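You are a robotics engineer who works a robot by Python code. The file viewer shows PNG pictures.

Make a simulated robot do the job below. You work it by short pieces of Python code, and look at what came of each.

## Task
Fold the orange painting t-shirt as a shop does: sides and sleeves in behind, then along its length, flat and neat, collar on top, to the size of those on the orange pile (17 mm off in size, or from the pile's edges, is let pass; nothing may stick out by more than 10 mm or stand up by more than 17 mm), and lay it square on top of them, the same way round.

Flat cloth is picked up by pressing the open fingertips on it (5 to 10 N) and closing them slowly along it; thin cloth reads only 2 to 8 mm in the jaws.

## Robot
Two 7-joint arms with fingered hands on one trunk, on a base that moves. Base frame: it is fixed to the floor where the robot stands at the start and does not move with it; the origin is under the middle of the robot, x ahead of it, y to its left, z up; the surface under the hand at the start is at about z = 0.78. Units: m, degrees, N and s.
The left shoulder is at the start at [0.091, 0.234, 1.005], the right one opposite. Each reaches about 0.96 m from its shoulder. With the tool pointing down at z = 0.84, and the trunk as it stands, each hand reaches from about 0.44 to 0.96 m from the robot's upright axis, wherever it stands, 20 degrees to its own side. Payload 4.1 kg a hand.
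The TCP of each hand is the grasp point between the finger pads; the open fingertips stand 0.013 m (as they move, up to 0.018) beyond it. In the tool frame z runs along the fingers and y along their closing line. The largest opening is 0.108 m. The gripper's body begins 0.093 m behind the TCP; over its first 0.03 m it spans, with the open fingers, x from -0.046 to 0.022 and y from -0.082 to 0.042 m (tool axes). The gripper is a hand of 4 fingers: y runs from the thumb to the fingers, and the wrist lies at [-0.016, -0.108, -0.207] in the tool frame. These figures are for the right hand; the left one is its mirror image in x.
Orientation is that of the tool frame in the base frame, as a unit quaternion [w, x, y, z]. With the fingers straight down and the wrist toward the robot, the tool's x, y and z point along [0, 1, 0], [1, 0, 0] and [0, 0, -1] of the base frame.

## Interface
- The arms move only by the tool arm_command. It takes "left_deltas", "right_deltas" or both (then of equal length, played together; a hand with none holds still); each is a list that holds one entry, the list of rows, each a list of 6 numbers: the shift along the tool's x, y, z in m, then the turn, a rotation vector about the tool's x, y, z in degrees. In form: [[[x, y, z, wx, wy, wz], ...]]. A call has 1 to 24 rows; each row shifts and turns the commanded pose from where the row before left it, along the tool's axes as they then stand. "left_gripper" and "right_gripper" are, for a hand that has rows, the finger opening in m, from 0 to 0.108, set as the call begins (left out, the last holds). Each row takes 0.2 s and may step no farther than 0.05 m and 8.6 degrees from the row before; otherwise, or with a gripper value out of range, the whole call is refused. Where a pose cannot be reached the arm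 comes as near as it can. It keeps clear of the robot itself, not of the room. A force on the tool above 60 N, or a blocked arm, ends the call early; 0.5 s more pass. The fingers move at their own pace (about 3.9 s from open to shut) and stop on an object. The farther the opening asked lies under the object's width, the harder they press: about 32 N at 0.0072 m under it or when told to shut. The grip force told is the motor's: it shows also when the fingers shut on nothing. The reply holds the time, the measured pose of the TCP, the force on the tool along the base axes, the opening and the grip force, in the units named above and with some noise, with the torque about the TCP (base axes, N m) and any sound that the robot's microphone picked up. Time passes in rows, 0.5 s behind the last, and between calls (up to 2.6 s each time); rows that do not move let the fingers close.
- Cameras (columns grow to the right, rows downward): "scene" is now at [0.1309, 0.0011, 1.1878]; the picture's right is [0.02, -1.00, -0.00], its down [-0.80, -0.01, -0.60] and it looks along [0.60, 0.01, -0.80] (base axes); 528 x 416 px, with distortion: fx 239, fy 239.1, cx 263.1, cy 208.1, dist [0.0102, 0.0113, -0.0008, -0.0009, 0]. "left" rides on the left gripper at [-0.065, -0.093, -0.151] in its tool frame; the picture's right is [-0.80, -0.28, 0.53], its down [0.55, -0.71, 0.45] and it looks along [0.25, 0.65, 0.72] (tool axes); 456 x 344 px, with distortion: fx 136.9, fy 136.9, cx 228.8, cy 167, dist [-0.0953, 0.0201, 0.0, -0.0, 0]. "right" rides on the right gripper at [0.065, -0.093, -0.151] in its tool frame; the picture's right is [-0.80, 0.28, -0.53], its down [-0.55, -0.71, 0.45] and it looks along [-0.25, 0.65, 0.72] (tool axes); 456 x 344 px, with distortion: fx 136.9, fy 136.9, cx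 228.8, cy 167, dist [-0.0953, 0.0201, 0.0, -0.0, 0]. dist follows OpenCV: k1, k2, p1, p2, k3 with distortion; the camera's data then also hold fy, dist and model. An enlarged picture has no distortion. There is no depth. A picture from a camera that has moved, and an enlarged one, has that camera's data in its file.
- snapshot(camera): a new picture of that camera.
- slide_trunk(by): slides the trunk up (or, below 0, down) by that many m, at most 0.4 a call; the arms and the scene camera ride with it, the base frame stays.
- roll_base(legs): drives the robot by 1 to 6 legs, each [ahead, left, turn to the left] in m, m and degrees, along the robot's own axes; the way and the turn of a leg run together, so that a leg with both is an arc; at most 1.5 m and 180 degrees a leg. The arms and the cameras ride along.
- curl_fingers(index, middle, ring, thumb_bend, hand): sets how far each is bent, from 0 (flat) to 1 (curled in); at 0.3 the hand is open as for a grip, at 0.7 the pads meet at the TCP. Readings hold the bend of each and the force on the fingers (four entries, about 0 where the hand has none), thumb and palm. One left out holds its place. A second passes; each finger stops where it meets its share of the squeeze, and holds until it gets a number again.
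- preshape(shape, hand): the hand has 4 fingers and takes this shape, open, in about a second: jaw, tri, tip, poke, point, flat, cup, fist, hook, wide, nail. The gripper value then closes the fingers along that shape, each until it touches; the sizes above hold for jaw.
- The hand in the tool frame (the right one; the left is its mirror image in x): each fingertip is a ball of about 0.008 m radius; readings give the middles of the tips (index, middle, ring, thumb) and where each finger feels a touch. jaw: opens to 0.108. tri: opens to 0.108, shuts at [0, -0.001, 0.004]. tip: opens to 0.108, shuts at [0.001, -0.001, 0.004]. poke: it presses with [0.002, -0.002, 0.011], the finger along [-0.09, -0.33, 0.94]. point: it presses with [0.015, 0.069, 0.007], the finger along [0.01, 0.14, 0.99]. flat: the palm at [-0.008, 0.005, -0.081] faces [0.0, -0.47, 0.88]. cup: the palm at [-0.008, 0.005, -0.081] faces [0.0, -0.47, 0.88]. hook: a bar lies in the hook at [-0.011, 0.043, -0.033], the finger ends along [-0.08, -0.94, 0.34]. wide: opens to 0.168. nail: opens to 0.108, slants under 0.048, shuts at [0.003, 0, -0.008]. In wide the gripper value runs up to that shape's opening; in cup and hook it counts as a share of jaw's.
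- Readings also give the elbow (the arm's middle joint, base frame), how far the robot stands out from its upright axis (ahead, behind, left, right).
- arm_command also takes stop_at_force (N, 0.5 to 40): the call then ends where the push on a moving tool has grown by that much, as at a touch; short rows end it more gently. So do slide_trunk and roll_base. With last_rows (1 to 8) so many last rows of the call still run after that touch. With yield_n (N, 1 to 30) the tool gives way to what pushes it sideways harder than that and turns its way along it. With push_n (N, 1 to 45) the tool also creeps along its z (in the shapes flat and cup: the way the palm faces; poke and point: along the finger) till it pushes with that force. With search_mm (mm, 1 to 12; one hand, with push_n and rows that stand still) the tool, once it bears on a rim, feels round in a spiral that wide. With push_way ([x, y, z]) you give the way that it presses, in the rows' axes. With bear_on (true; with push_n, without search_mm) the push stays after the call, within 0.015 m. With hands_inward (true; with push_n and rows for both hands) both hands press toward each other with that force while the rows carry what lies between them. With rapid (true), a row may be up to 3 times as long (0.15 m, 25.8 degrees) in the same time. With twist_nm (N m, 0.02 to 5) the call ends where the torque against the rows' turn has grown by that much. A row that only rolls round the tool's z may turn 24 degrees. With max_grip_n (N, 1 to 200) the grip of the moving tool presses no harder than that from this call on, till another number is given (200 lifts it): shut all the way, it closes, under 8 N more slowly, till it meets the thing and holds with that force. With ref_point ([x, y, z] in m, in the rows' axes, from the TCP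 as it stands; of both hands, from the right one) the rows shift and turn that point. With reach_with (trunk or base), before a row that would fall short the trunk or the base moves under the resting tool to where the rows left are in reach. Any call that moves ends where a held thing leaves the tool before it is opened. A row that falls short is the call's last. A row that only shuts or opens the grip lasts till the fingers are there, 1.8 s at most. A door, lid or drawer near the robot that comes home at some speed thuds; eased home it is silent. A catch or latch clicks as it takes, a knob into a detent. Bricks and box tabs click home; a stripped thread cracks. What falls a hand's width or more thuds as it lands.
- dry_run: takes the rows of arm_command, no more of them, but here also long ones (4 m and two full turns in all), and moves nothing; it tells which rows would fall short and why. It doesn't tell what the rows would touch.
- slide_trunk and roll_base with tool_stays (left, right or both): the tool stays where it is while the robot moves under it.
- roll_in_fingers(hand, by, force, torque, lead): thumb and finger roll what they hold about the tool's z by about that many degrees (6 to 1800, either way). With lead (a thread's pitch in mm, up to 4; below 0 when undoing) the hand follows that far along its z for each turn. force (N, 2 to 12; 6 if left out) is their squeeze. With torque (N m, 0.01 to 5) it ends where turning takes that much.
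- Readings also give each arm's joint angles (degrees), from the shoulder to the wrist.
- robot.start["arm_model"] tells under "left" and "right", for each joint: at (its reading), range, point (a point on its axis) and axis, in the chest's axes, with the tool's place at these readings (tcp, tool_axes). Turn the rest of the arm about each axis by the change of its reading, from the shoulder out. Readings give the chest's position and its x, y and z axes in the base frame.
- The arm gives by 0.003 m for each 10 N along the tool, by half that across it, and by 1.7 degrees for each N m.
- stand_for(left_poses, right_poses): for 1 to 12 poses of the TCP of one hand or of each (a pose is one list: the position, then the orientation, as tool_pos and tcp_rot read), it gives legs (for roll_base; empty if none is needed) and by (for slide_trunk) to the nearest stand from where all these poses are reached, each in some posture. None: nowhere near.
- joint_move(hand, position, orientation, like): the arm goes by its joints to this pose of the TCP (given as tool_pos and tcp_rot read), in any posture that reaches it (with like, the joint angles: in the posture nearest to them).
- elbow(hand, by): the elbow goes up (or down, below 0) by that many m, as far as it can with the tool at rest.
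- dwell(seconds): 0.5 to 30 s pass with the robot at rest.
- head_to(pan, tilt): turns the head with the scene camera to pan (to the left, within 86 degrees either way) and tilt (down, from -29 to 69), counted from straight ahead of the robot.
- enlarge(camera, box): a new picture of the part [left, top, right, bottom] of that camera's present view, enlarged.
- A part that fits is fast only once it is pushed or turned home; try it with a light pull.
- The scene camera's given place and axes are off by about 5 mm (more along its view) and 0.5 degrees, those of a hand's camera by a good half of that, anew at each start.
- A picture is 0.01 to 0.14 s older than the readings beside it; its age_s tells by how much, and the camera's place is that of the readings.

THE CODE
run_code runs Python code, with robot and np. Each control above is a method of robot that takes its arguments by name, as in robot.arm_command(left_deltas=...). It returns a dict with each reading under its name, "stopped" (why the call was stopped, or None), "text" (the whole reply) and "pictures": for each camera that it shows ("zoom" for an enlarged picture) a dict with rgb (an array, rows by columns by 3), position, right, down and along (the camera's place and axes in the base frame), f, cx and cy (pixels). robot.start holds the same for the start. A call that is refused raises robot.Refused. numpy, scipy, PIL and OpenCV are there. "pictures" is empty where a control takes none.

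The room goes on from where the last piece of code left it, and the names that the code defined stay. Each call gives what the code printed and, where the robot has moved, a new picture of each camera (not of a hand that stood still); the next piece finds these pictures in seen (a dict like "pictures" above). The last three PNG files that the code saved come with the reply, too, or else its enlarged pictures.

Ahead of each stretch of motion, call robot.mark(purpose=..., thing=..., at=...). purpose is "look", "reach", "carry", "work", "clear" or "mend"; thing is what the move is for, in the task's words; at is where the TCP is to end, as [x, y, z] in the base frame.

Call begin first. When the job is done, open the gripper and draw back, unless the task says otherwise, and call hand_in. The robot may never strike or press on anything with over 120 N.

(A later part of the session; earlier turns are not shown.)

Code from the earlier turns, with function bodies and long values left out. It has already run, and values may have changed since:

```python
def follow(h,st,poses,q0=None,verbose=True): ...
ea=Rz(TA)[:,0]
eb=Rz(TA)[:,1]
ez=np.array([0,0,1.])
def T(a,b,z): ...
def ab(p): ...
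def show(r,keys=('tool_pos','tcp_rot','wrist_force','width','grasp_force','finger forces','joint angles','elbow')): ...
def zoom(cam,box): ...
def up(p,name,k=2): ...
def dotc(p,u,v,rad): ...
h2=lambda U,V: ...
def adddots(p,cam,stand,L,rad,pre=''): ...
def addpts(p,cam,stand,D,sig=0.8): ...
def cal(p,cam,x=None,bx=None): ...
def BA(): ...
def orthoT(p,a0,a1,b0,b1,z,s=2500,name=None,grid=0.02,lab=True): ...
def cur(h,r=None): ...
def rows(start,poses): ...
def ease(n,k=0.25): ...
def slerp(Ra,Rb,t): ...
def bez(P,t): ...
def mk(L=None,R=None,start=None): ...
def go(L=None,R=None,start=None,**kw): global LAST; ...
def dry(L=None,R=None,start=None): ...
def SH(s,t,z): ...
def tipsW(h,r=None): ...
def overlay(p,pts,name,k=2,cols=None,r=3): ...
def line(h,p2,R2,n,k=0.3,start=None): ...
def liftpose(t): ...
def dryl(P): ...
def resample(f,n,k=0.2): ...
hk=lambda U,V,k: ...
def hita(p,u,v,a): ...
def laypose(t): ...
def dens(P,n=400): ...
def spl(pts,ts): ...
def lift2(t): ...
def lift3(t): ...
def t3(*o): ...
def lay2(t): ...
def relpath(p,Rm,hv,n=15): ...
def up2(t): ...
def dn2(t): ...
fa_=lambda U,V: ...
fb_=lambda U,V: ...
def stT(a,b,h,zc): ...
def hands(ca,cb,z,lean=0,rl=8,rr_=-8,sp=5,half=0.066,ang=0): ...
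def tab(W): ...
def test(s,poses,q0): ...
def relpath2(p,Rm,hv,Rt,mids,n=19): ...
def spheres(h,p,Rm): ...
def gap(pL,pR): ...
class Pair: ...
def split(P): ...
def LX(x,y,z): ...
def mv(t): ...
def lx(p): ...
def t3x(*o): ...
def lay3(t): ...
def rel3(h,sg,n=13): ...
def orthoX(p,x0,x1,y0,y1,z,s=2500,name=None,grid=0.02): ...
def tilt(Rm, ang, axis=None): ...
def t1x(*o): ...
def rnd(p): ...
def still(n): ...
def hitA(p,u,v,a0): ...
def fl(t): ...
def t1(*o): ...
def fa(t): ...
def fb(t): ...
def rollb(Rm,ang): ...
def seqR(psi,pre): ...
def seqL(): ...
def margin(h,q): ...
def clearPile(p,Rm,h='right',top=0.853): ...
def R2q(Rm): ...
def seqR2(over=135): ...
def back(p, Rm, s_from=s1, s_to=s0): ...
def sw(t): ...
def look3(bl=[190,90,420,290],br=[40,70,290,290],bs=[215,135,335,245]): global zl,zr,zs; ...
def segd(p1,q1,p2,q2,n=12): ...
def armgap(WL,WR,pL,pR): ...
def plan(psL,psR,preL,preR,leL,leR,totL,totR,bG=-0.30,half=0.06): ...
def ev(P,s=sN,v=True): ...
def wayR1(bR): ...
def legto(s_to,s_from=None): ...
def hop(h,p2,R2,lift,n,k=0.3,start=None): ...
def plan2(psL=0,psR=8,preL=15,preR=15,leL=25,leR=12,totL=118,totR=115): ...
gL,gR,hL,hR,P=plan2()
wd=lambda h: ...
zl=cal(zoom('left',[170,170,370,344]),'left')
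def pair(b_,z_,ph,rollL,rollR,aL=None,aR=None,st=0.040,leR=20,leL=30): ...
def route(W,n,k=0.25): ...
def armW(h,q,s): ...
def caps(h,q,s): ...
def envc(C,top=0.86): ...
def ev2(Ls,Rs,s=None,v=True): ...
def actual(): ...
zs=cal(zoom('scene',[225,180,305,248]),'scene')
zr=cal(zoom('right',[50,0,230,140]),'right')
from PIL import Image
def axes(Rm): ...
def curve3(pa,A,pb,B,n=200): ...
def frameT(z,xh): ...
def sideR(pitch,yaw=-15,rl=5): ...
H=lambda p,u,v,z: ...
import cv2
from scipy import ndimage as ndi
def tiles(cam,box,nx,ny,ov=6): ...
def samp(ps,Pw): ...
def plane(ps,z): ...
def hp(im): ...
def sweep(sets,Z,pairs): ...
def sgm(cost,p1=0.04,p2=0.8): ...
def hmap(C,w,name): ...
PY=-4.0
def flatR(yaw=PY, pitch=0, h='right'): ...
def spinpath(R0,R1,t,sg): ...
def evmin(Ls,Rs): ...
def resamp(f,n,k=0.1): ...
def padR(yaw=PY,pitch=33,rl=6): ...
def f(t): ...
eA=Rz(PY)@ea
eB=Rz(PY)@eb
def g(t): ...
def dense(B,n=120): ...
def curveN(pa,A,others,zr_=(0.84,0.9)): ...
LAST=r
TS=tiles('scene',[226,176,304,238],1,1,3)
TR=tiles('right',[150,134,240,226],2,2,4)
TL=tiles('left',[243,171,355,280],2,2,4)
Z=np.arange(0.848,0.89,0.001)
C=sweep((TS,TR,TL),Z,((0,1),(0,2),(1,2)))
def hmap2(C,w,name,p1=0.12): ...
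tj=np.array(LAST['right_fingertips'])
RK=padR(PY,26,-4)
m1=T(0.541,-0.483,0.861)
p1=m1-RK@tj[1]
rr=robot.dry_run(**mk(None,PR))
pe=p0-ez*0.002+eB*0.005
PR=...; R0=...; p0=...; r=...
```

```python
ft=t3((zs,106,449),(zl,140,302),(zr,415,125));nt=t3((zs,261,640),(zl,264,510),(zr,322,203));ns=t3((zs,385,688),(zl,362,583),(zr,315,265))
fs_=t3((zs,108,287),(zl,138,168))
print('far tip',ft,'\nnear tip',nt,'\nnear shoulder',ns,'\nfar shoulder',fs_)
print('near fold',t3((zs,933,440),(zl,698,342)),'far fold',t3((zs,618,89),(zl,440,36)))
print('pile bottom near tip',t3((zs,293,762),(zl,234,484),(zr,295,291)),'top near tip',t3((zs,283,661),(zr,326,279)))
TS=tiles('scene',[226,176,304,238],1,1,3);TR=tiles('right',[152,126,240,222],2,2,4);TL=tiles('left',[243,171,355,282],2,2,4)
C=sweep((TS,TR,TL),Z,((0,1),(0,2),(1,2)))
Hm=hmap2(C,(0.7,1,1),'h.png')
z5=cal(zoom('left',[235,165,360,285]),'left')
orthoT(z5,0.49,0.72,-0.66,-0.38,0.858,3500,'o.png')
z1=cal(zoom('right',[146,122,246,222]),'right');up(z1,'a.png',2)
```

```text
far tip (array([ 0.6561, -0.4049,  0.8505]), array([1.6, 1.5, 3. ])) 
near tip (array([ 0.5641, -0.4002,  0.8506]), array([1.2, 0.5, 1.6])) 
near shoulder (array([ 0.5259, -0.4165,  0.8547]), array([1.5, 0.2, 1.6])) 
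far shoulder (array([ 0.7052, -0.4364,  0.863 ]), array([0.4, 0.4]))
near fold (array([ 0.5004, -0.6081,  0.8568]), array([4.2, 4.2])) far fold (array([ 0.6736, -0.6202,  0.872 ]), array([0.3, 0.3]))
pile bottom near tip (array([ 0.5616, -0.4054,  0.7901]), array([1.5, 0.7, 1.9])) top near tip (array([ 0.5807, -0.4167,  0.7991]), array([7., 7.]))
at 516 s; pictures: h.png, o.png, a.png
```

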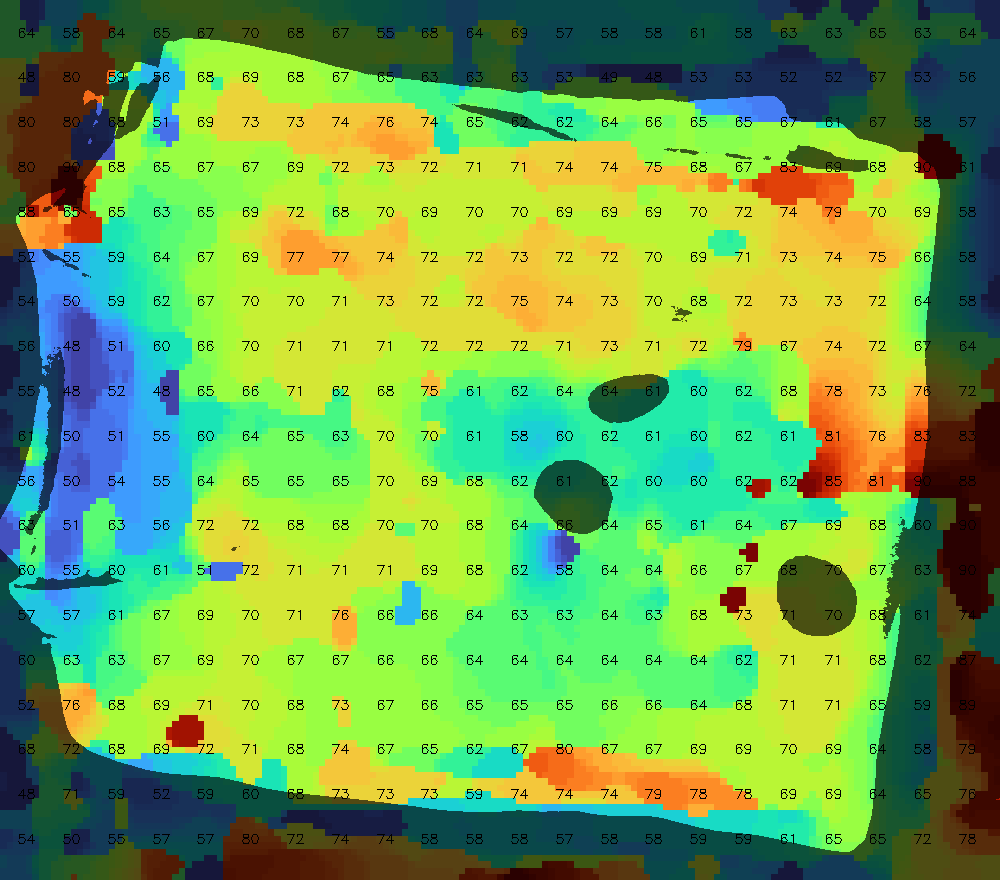

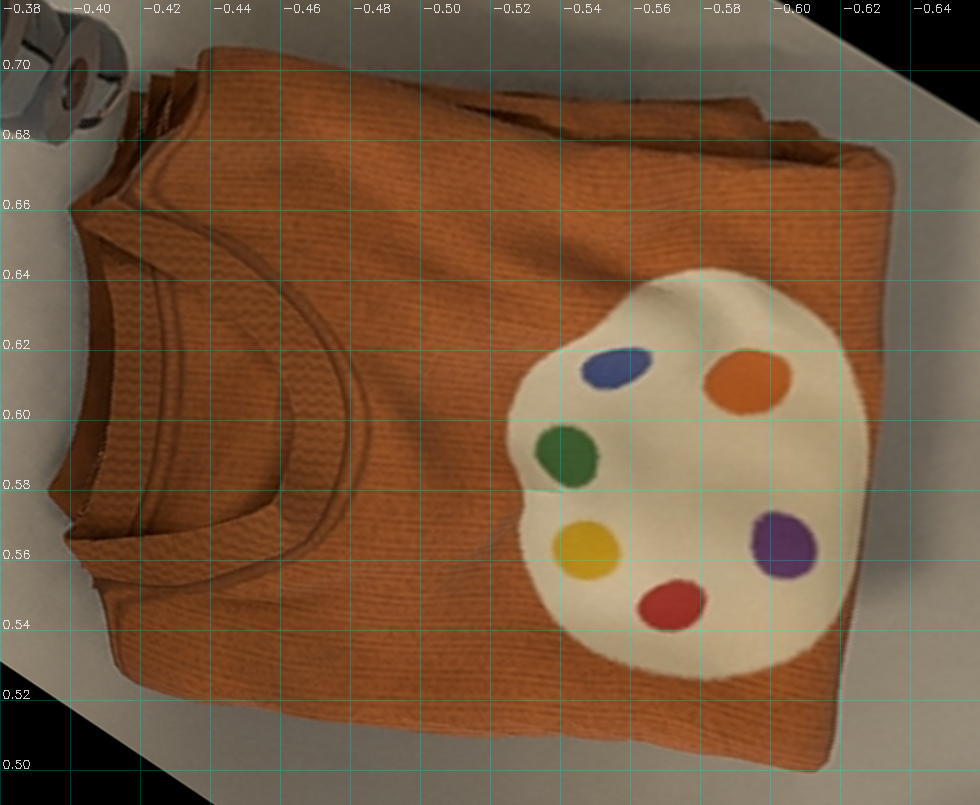

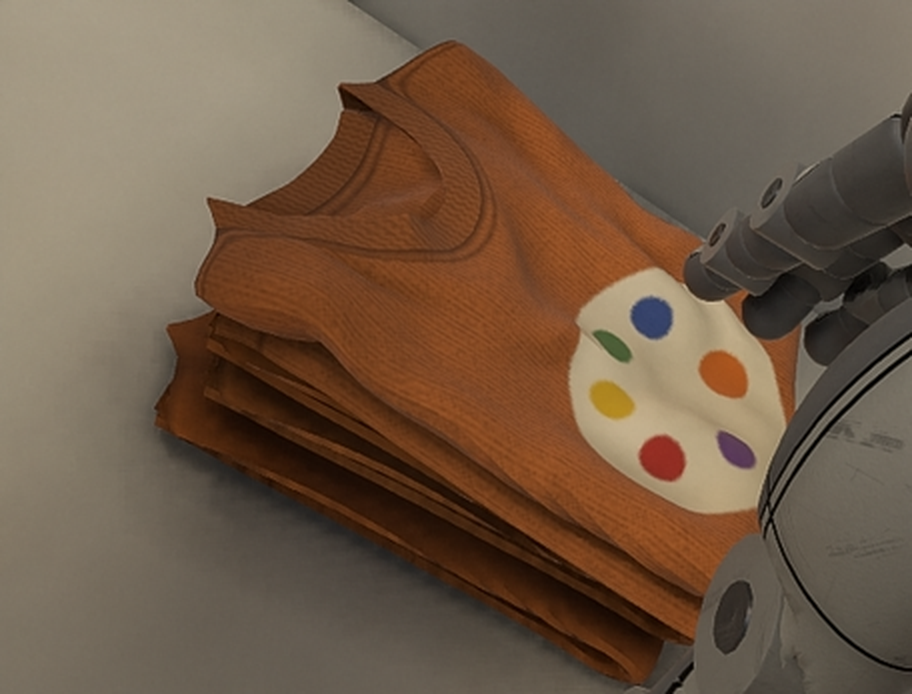

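```python
p0,R0=cur('right');tj=np.array(LAST['right_fingertips'])
RK=padR(PY,39,-4)
m1=T(0.655,-0.566,0.8605);p1=m1-RK@tj[1]
print(np.array([ab(p1+RK@t) for t in tj]).round(4))
PR=[(bez([p0,p0+(p1-p0)*[0.6,0.6,0.1],p1+ez*0.06,p1],t),slerp(R0,RK,min(1,t/0.7))) for t in ease(13,0.35)];PR+=[PR[-1]]*2
evmin([cur('left')]*len(PR),PR);rr=robot.dry_run(**mk(None,PR));print(rr['text'][:30])
print('lowest tip on the way',[round(min(ab(p+Rm@t)[2] for t in tj),3) for p,Rm in PR])
if 'every row is in reach' in rr['text']:
    robot.mark(purpose="work",thing="orange painting t-shirt",at=[float(x) for x in PR[-1][0]])
    r=go(None,PR);actual();print(r.get('right_mean force'),np.array([ab(x) for x in tipsW('right')]).round(4).tolist())
    z3=cal(zoom('left',[236,160,340,240]),'left');up(z3,'c.png',2)
```

```text
[[ 0.6547 -0.5473  0.8625]
 [ 0.655  -0.566   0.8605]
 [ 0.6533 -0.5835  0.8632]
 [ 0.5348 -0.5569  0.8858]]
l err 0.0 min margin,tb,pl,wl,hand [38.     0.288  0.282  0.096  0.222]
r err 0.0 min margin,tb,pl,wl,hand [22.     0.183  0.152  0.044  0.094]
gap 0.153
every row is in reach
right fi
lowest tip on the way [np.float64(0.933), np.float64(0.933), np.float64(0.934), np.float64(0.935), np.float64(0.936), np.float64(0.929), np.float64(0.918), np.float64(0.904), np.float64(0.891), np.float64(0.879), np.float64(0.869), np.float64(0.863), np.float64(0.86), np.float64(0.86), np.float64(0.86)]
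t 518.6 stopped None base [0.014, -0.0807, -46.2] chest [0.0187, -0.082, 1.2404]
left {'tool_pos': [0.6422, -0.4785, 1.0005], 'tcp_rot': [0.044, 0.785, 0.54, -0.299], 'wrist_force': [0.4, 0.5, 3.2], 'width': 0.0246, 'grasp_force': 0.1, 'finger forces': [0.0, 0.0, 0.1, 0.0, 0.0, 0.0], 'joint angles': [81.8, 63.8, -95.0, 106.4, 59.2, -38.8, 113.7], 'elbow': [0.628, -0.008, 1.293]}
right {'tool_pos': [0.5103, -0.6333, 0.878], 'tcp_rot': [-0.094, 0.772, 0.628, -0.031], 'wrist_force': [-1.9, 1.4, 2.1], 'width': 0.1041, 'grasp_force': 0.2, 'finger forces': [0.0, 0.0, 0.0, 0.0, 0.1, 0.0], 'joint angles': [55.4, 17.4, -42.4, 72.4, 46.9, -74.7, 15.2], 'elbow': [0.102, -0.57, 1.054]}
  >> right joints allow a turn about the tool's z of: [90.0, -50.0]
right off mm [2.1 0.7 1.5] deg [-0.  -0.3  0.3]
left table 0.328 pile 0.284 wall 0.098 tcp [ 0.7052 -0.3796  1.0005]
right table 0.206 pile 0.157 wall 0.137 tcp [ 0.5973 -0.552   0.878 ]
[-2.11, 1.43, 2.03] [[0.6567, -0.546, 0.8643], [0.6571, -0.5647, 0.8623], [0.6555, -0.5822, 0.8651], [0.5368, -0.5561, 0.8869]]
at 519 s; pictures: scene, right, c.png
```

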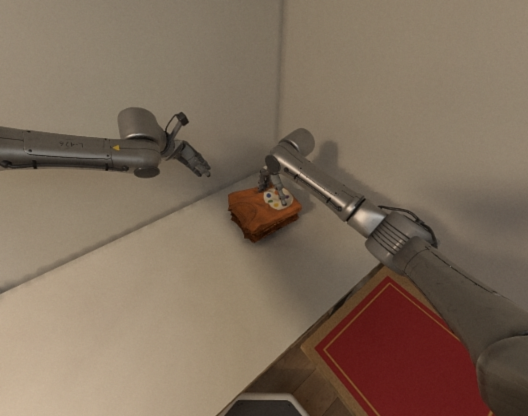

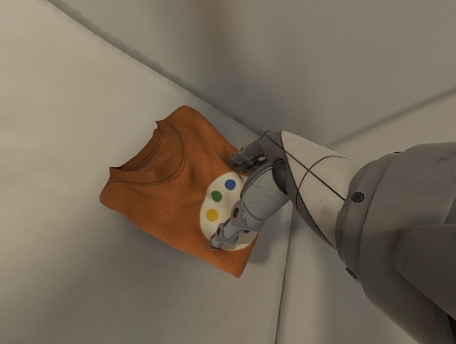

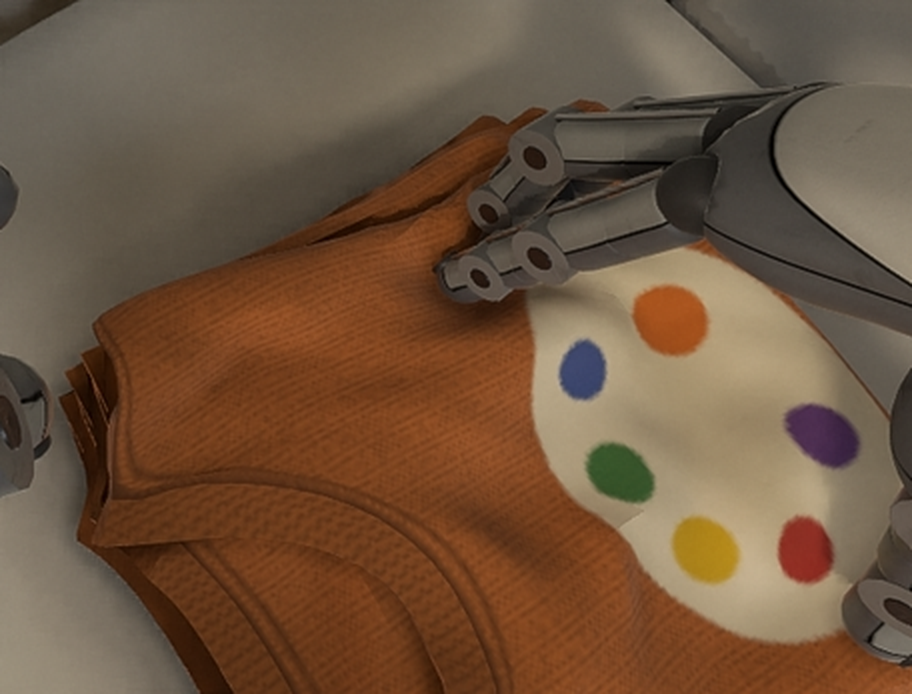

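```python
p0,R0=cur('right')
pe=p0-ez*0.0005+eA*0.010
PR=[(p0+(pe-p0)*t,R0) for t in ease(5,0.3)]+[(pe,R0)]*2
robot.mark(purpose="work",thing="orange painting t-shirt",at=[float(x) for x in pe])
r=go(None,PR);print(r.get('right_mean force'),np.array([ab(x) for x in tipsW('right')]).round(4).tolist())
z3=cal(zoom('left',[236,160,340,240]),'left');up(z3,'c.png',2)
```

```text
t 520.4 stopped None base [0.014, -0.0807, -46.2] chest [0.0184, -0.0819, 1.2404]
left {'tool_pos': [0.642, -0.4785, 1.0006], 'tcp_rot': [0.044, 0.785, 0.54, -0.299], 'wrist_force': [1.1, 0.0, 3.5], 'width': 0.0246, 'grasp_force': 0.0, 'finger forces': [0.0, 0.0, 0.1, 0.0, 0.0, 0.0], 'joint angles': [81.8, 63.8, -95.0, 106.4, 59.2, -38.8, 113.7], 'elbow': [0.628, -0.008, 1.293]}
right {'tool_pos': [0.519, -0.6351, 0.8776], 'tcp_rot': [-0.094, 0.772, 0.628, -0.031], 'wrist_force': [-2.3, 0.9, 1.7], 'width': 0.1047, 'grasp_force': 0.0, 'finger forces': [0.1, 0.0, 0.1, 0.0, 0.1, 0.0], 'joint angles': [56.6, 16.4, -42.5, 69.5, 47.2, -73.7, 14.3], 'elbow': [0.112, -0.567, 1.06]}
  >> right joints allow a turn about the tool's z of: [90.0, -40.0]
right off mm [-1.1  0.3  0.1] deg [0. 0. 0.]
[-2.81, 0.95, 1.97] [[0.665, -0.546, 0.8628], [0.666, -0.5652, 0.8619], [0.6645, -0.5837, 0.8646], [0.5456, -0.5566, 0.8865]]
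at 521 s; pictures: scene, right, c.png
```

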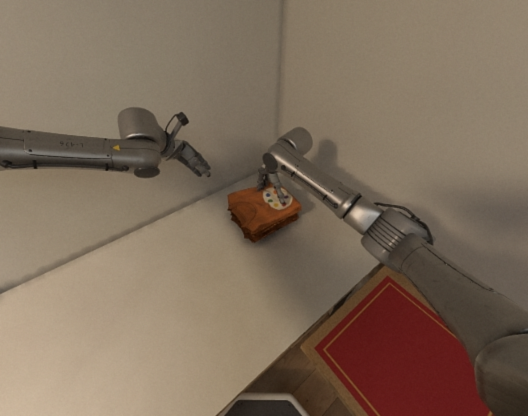

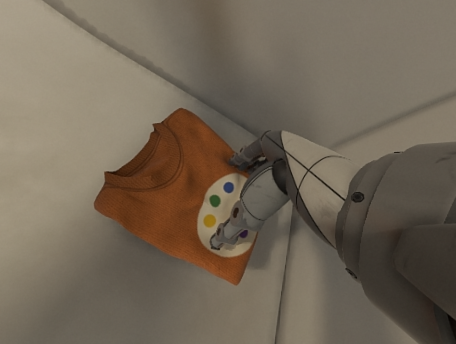

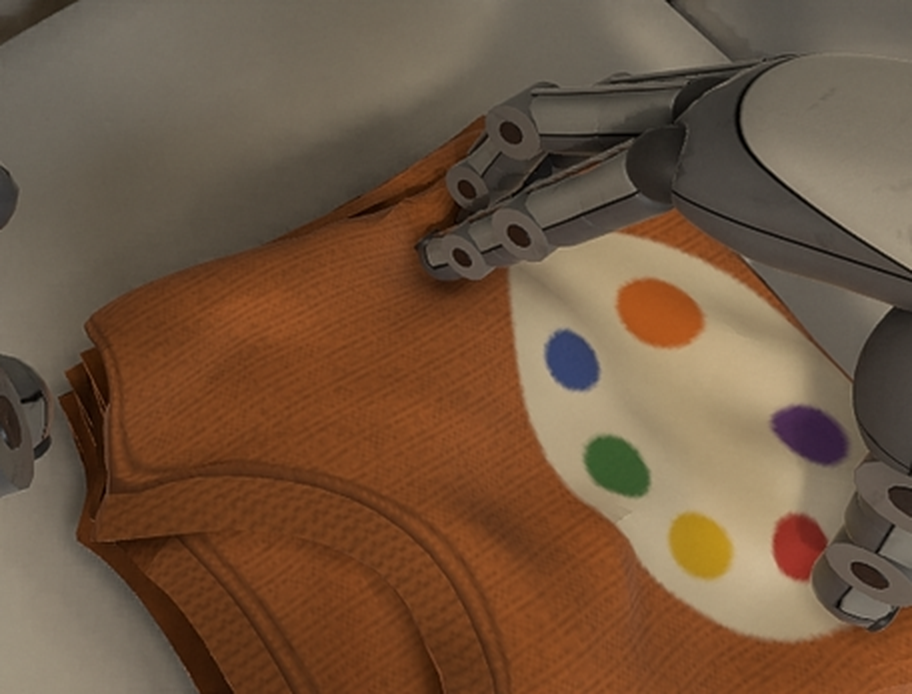

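```python
p0,R0=cur('right');pr_=T(0.445,-0.52,0.985)
PR=[(bez([p0,p0+ez*0.09,pr_+ea*0.05,pr_],t),slerp(R0,padR(PY,12,0),max(0,(t-0.15)/0.85))) for t in ease(13,0.35)]
evmin([cur('left')]*len(PR),PR);rr=robot.dry_run(**mk(None,PR));print(rr['text'][:30])
if 'every row is in reach' in rr['text']:
    robot.mark(purpose="clear",thing="orange painting t-shirt",at=[float(x) for x in pr_])
    r=go(None,PR);actual()
    look3(bl=[235,165,375,295],br=[130,120,270,250],bs=[220,170,310,245])
    orthoT(zl,0.49,0.72,-0.66,-0.38,0.858,3500,'o.png')
```

```text
l err 0.0 min margin,tb,pl,wl,hand [38.     0.288  0.283  0.096  0.222]
r err 0.0 min margin,tb,pl,wl,hand [15.     0.237  0.157  0.03   0.099]
gap 0.147
every row is in reach
right fi
t 523.5 stopped None base [0.014, -0.0807, -46.2] chest [0.0176, -0.082, 1.2404]
left {'tool_pos': [0.6417, -0.479, 1.0005], 'tcp_rot': [0.044, 0.785, 0.54, -0.299], 'wrist_force': [2.0, 0.6, 2.7], 'width': 0.0246, 'grasp_force': 0.0, 'finger forces': [0.0, 0.0, 0.0, 0.0, 0.0, 0.0], 'joint angles': [81.8, 63.7, -95.0, 106.2, 59.3, -38.7, 113.6], 'elbow': [0.628, -0.009, 1.293]}
right {'tool_pos': [0.3645, -0.5802, 0.9844], 'tcp_rot': [0.107, 0.773, 0.62, 0.086], 'wrist_force': [-2.7, 1.0, -0.4], 'width': 0.1047, 'grasp_force': 0.1, 'finger forces': [0.0, 0.0, 0.0, 0.0, 0.1, 0.0], 'joint angles': [29.9, 33.2, -33.4, 127.7, 27.8, -75.5, 28.3], 'elbow': [-0.086, -0.575, 0.973]}
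  >> right joints allow a turn about the tool's z of: [80.0, -230.0]
right off mm [ 0.2 -0.8 -0.6] deg [ 0.1  0.2 -0.1]
left table 0.328 pile 0.283 wall 0.097 tcp [ 0.7048 -0.3801  1.0005]
right table 0.125 pile 0.285 wall 0.119 tcp [ 0.4453 -0.5207  0.9844]
at 523 s; pictures: scene, right, zr.png, zs.png, o.png
```

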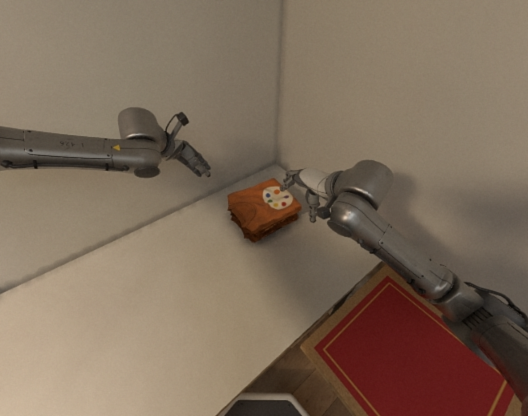

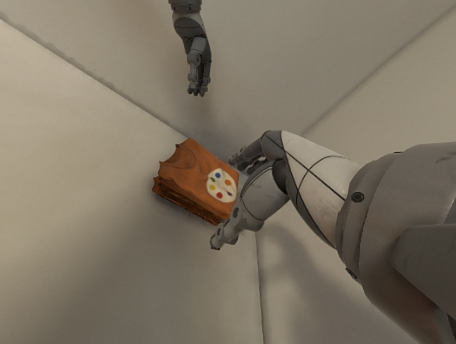

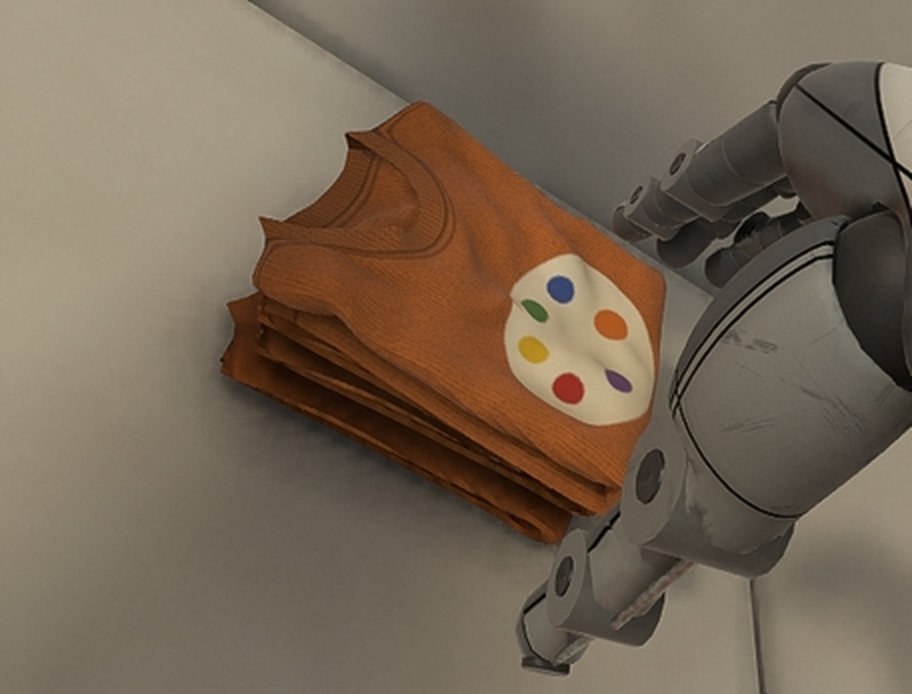

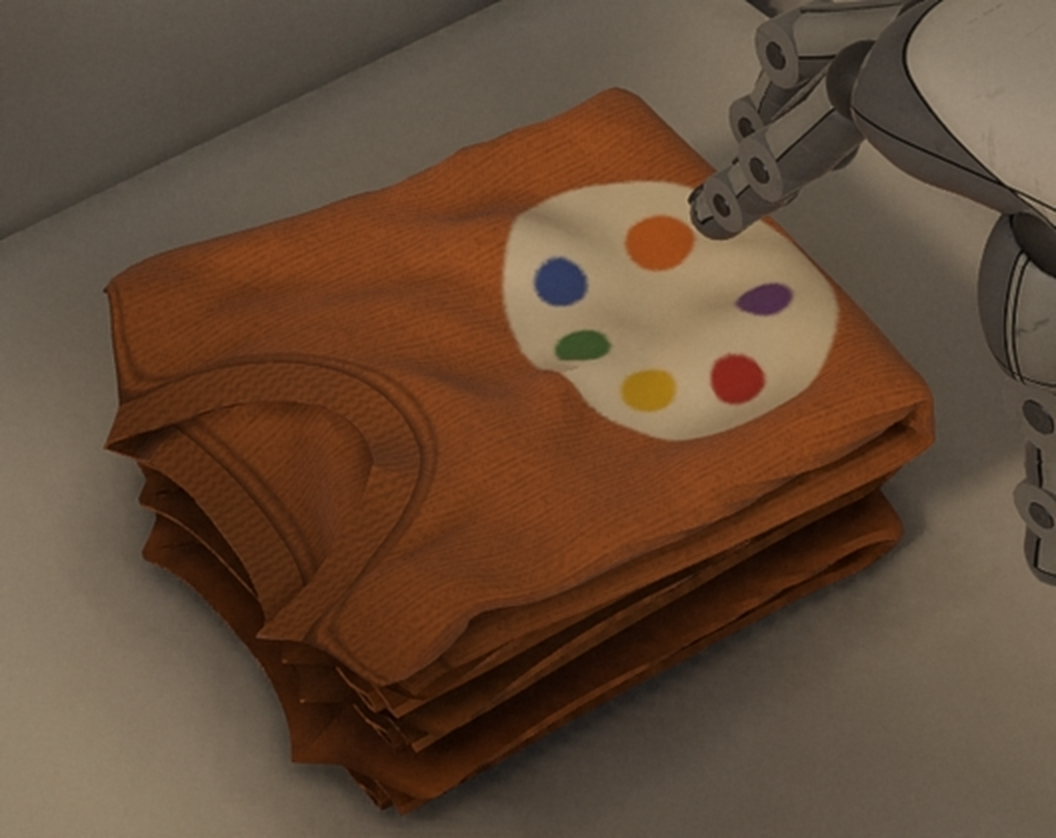

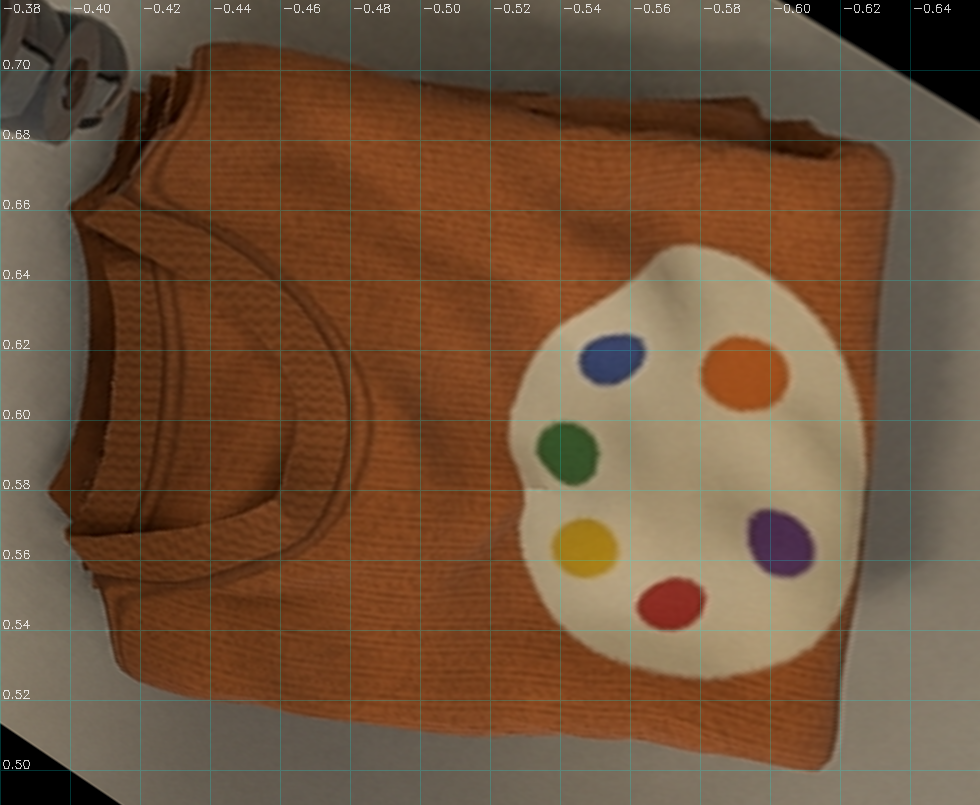

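```python
z3=cal(zoom('left',[268,166,316,202]),'left')
Image.fromarray((z3['rgb'].astype(float)*1.7).clip(0,255).astype(np.uint8)).resize((912,694),Image.LANCZOS).save('c.png')
q=dict(z3);q['rgb']=(z3['rgb'].astype(float)*1.7).clip(0,255).astype(np.uint8)
orthoT(q,0.65,0.72,-0.65,-0.49,0.858,6000,'o.png',0.01)
s0=robot.start['pictures']['scene']['rgb'];s1=robot.snapshot(camera='scene')['pictures']['scene']['rgb']
Image.fromarray(np.hstack([s0,s1])).save('a.png')
```

```text
at 523 s; pictures: c.png, o.png, a.png
```

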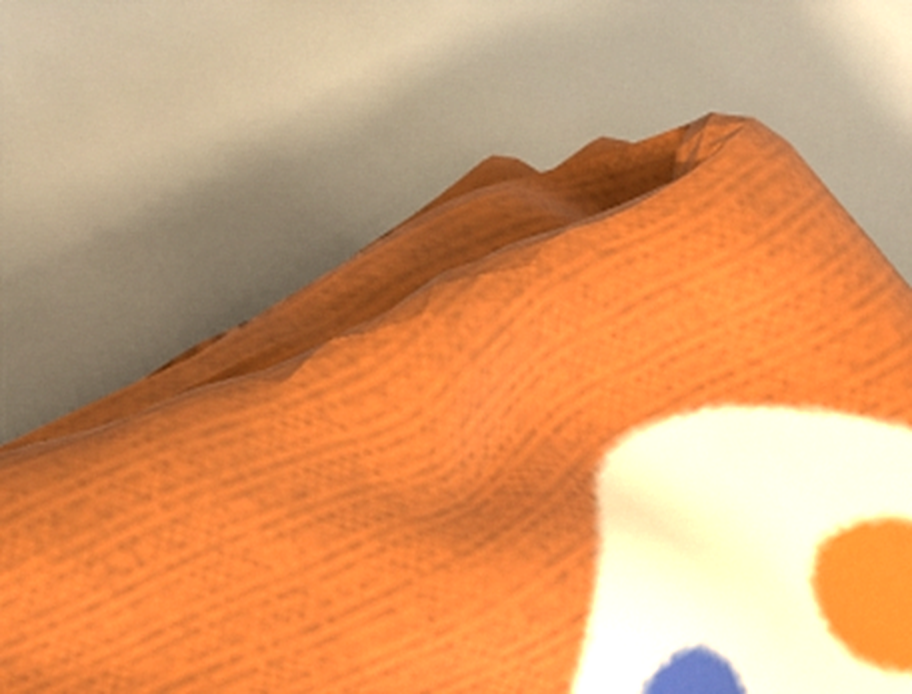

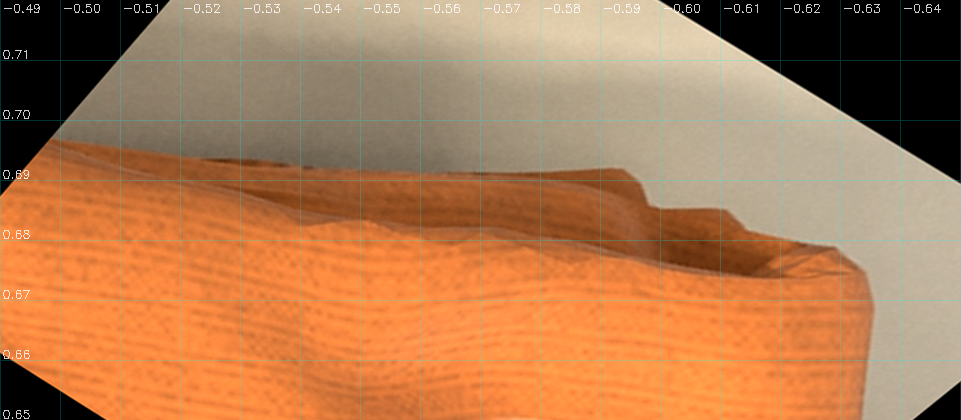

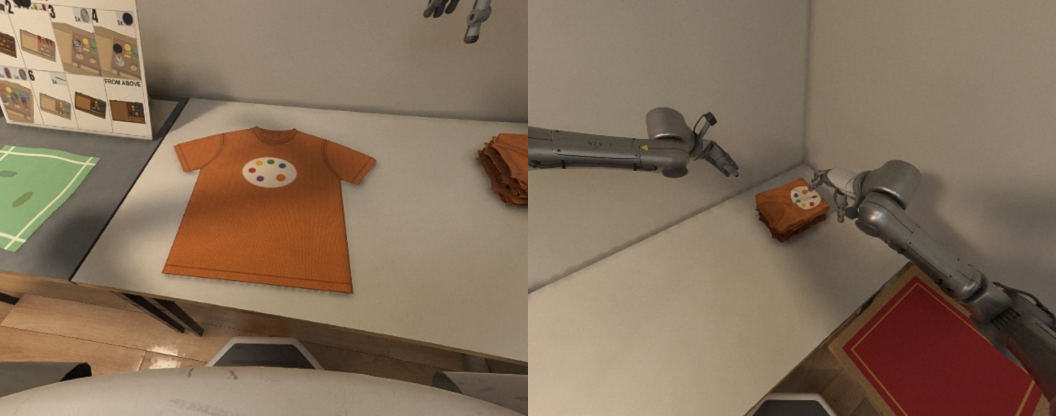

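```python
pl0,Rl0=cur('left')
PL=line('left',T(0.64,-0.29,1.02),rollb(tilt(gL,-12),45),7)
evmin(PL,[cur('right')]*len(PL));rr=robot.dry_run(**mk(PL,None));print(rr['text'][:30])
if 'every row is in reach' in rr['text']:
    robot.mark(purpose="clear",thing="orange painting t-shirt",at=[float(x) for x in PL[-1][0]])
    r=go(PL,None,left_gripper=0.108);actual()
zs=cal(zoom('scene',[220,170,310,245]),'scene');up(zs,'zs.png',2)
zl=cal(zoom('left',[230,140,370,280]),'left');up(zl,'zl.png',2)
zw=zoom('scene',[290,220,528,416]);up(zw,'a.png',2)
```

```text
l err 0.0 min margin,tb,pl,wl,hand [12.     0.253  0.285  0.102  0.224]
r err 0.0 min margin,tb,pl,wl,hand [16.     0.195  0.284  0.034  0.22 ]
gap 0.243
every row is in reach
left fin
t 525.3 stopped None base [0.014, -0.0808, -46.2] chest [0.0174, -0.0815, 1.2409]
left {'tool_pos': [0.5904, -0.3804, 1.0199], 'tcp_rot': [0.119, 0.757, 0.597, -0.239], 'wrist_force': [0.5, -1.8, 2.4], 'width': 0.1053, 'grasp_force': 0.1, 'finger forces': [0.0, 0.0, 0.0, 0.1, 0.0, 0.0], 'joint angles': [75.2, 75.6, -92.6, 132.1, 32.8, -58.4, 138.3], 'elbow': [0.624, 0.077, 1.292]}
right {'tool_pos': [0.3646, -0.5796, 0.9843], 'tcp_rot': [0.106, 0.773, 0.62, 0.085], 'wrist_force': [-2.6, 1.5, -1.4], 'width': 0.1047, 'grasp_force': 0.1, 'finger forces': [0.0, 0.1, 0.0, 0.0, 0.0, 0.0], 'joint angles': [29.8, 33.2, -33.5, 127.7, 27.8, -75.5, 28.3], 'elbow': [-0.086, -0.574, 0.974]}
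  >> left joints allow a turn about the tool's z of: [360.0, -60.0]
left off mm [-0.4 -0.  -0.1] deg [0.1 0.2 0.3]
left table 0.323 pile 0.340 wall 0.153 tcp [ 0.6396 -0.2901  1.0199]
right table 0.125 pile 0.284 wall 0.119 tcp [ 0.4454 -0.5201  0.9843]
at 525 s; pictures: scene, left, zs.png, zl.png, a.png
```

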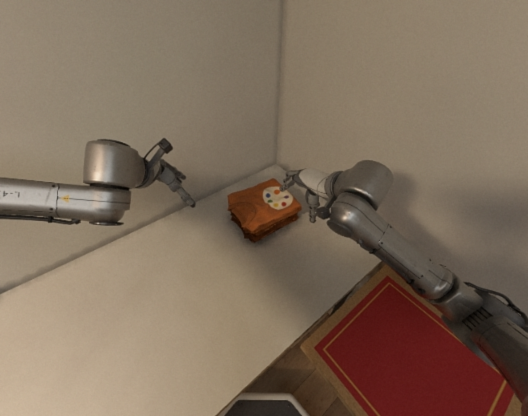

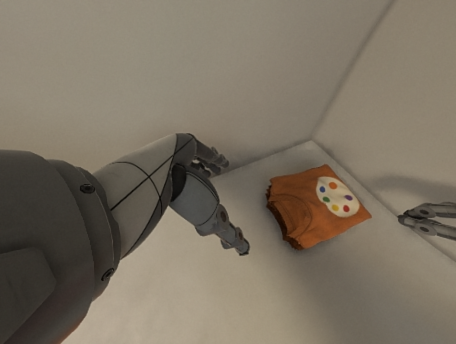

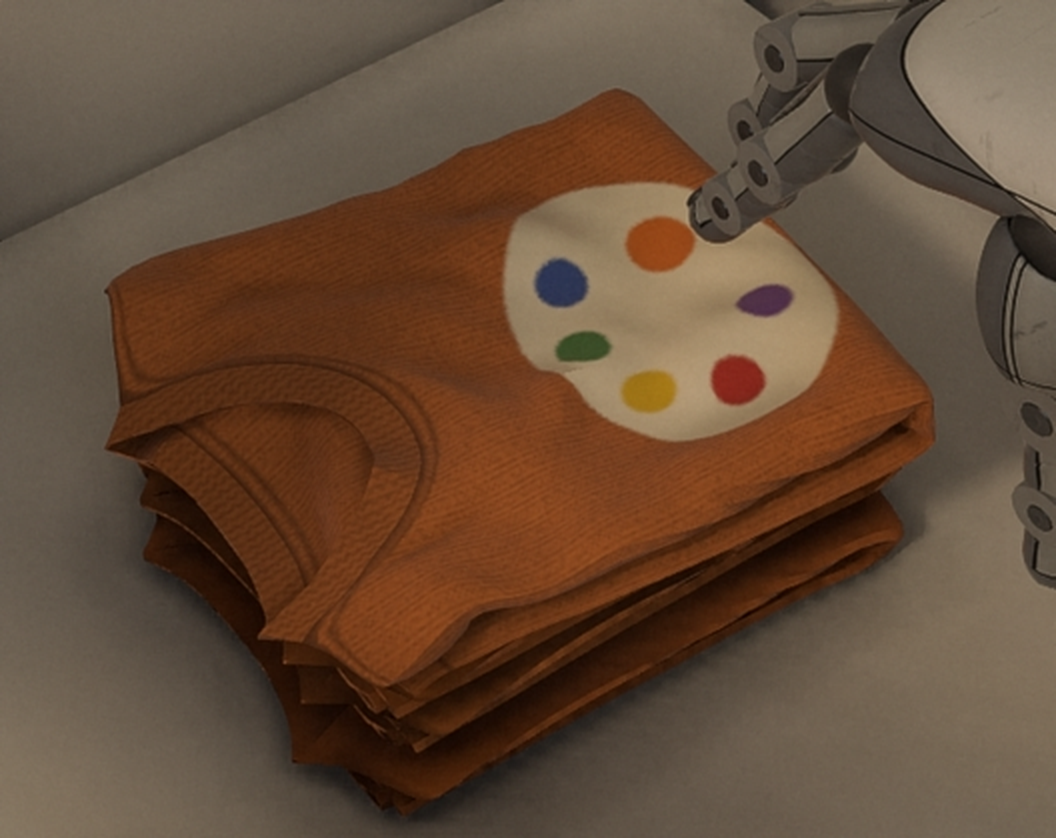

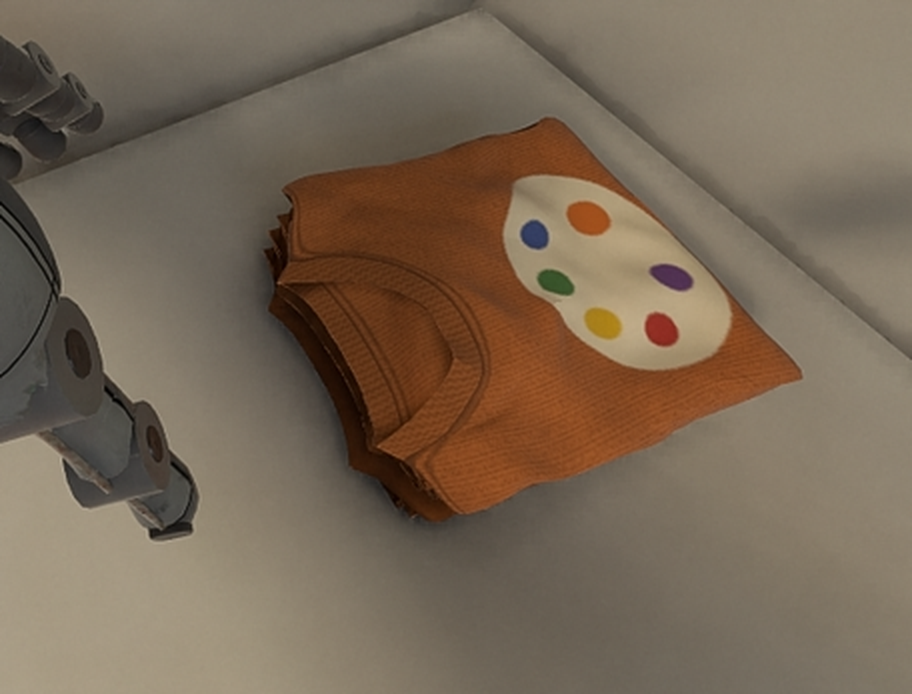

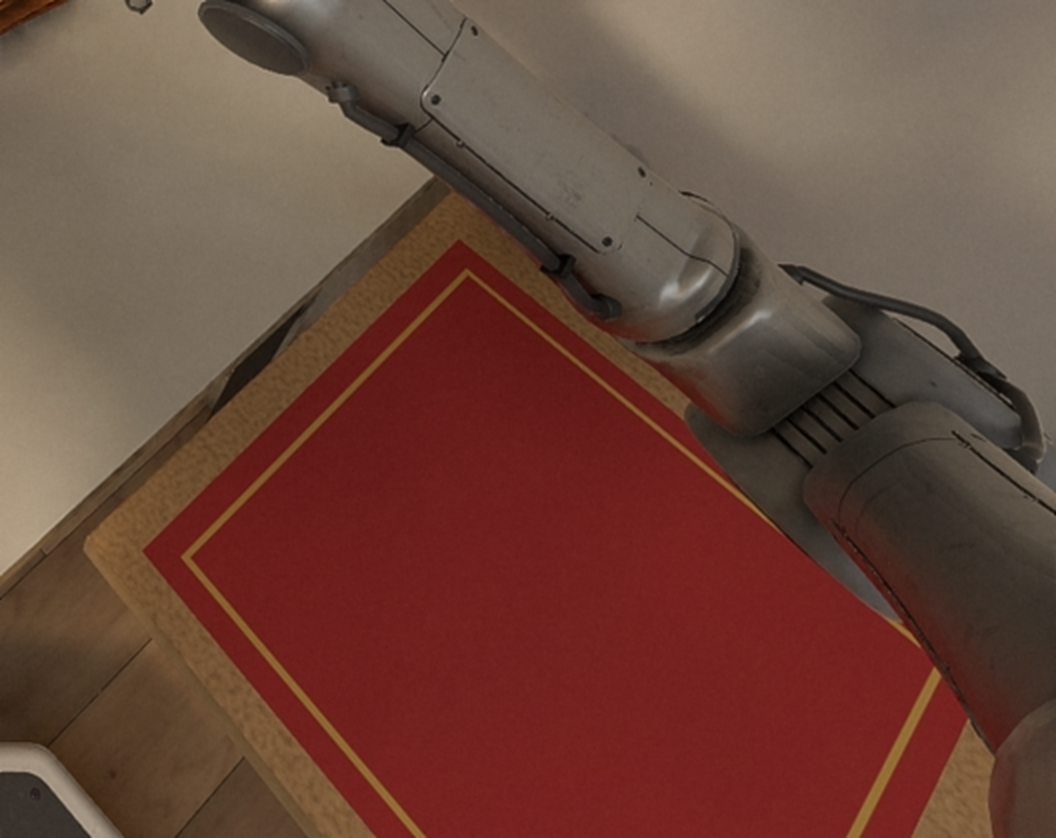

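Request:
hand_in()

```text
Handed in.
```

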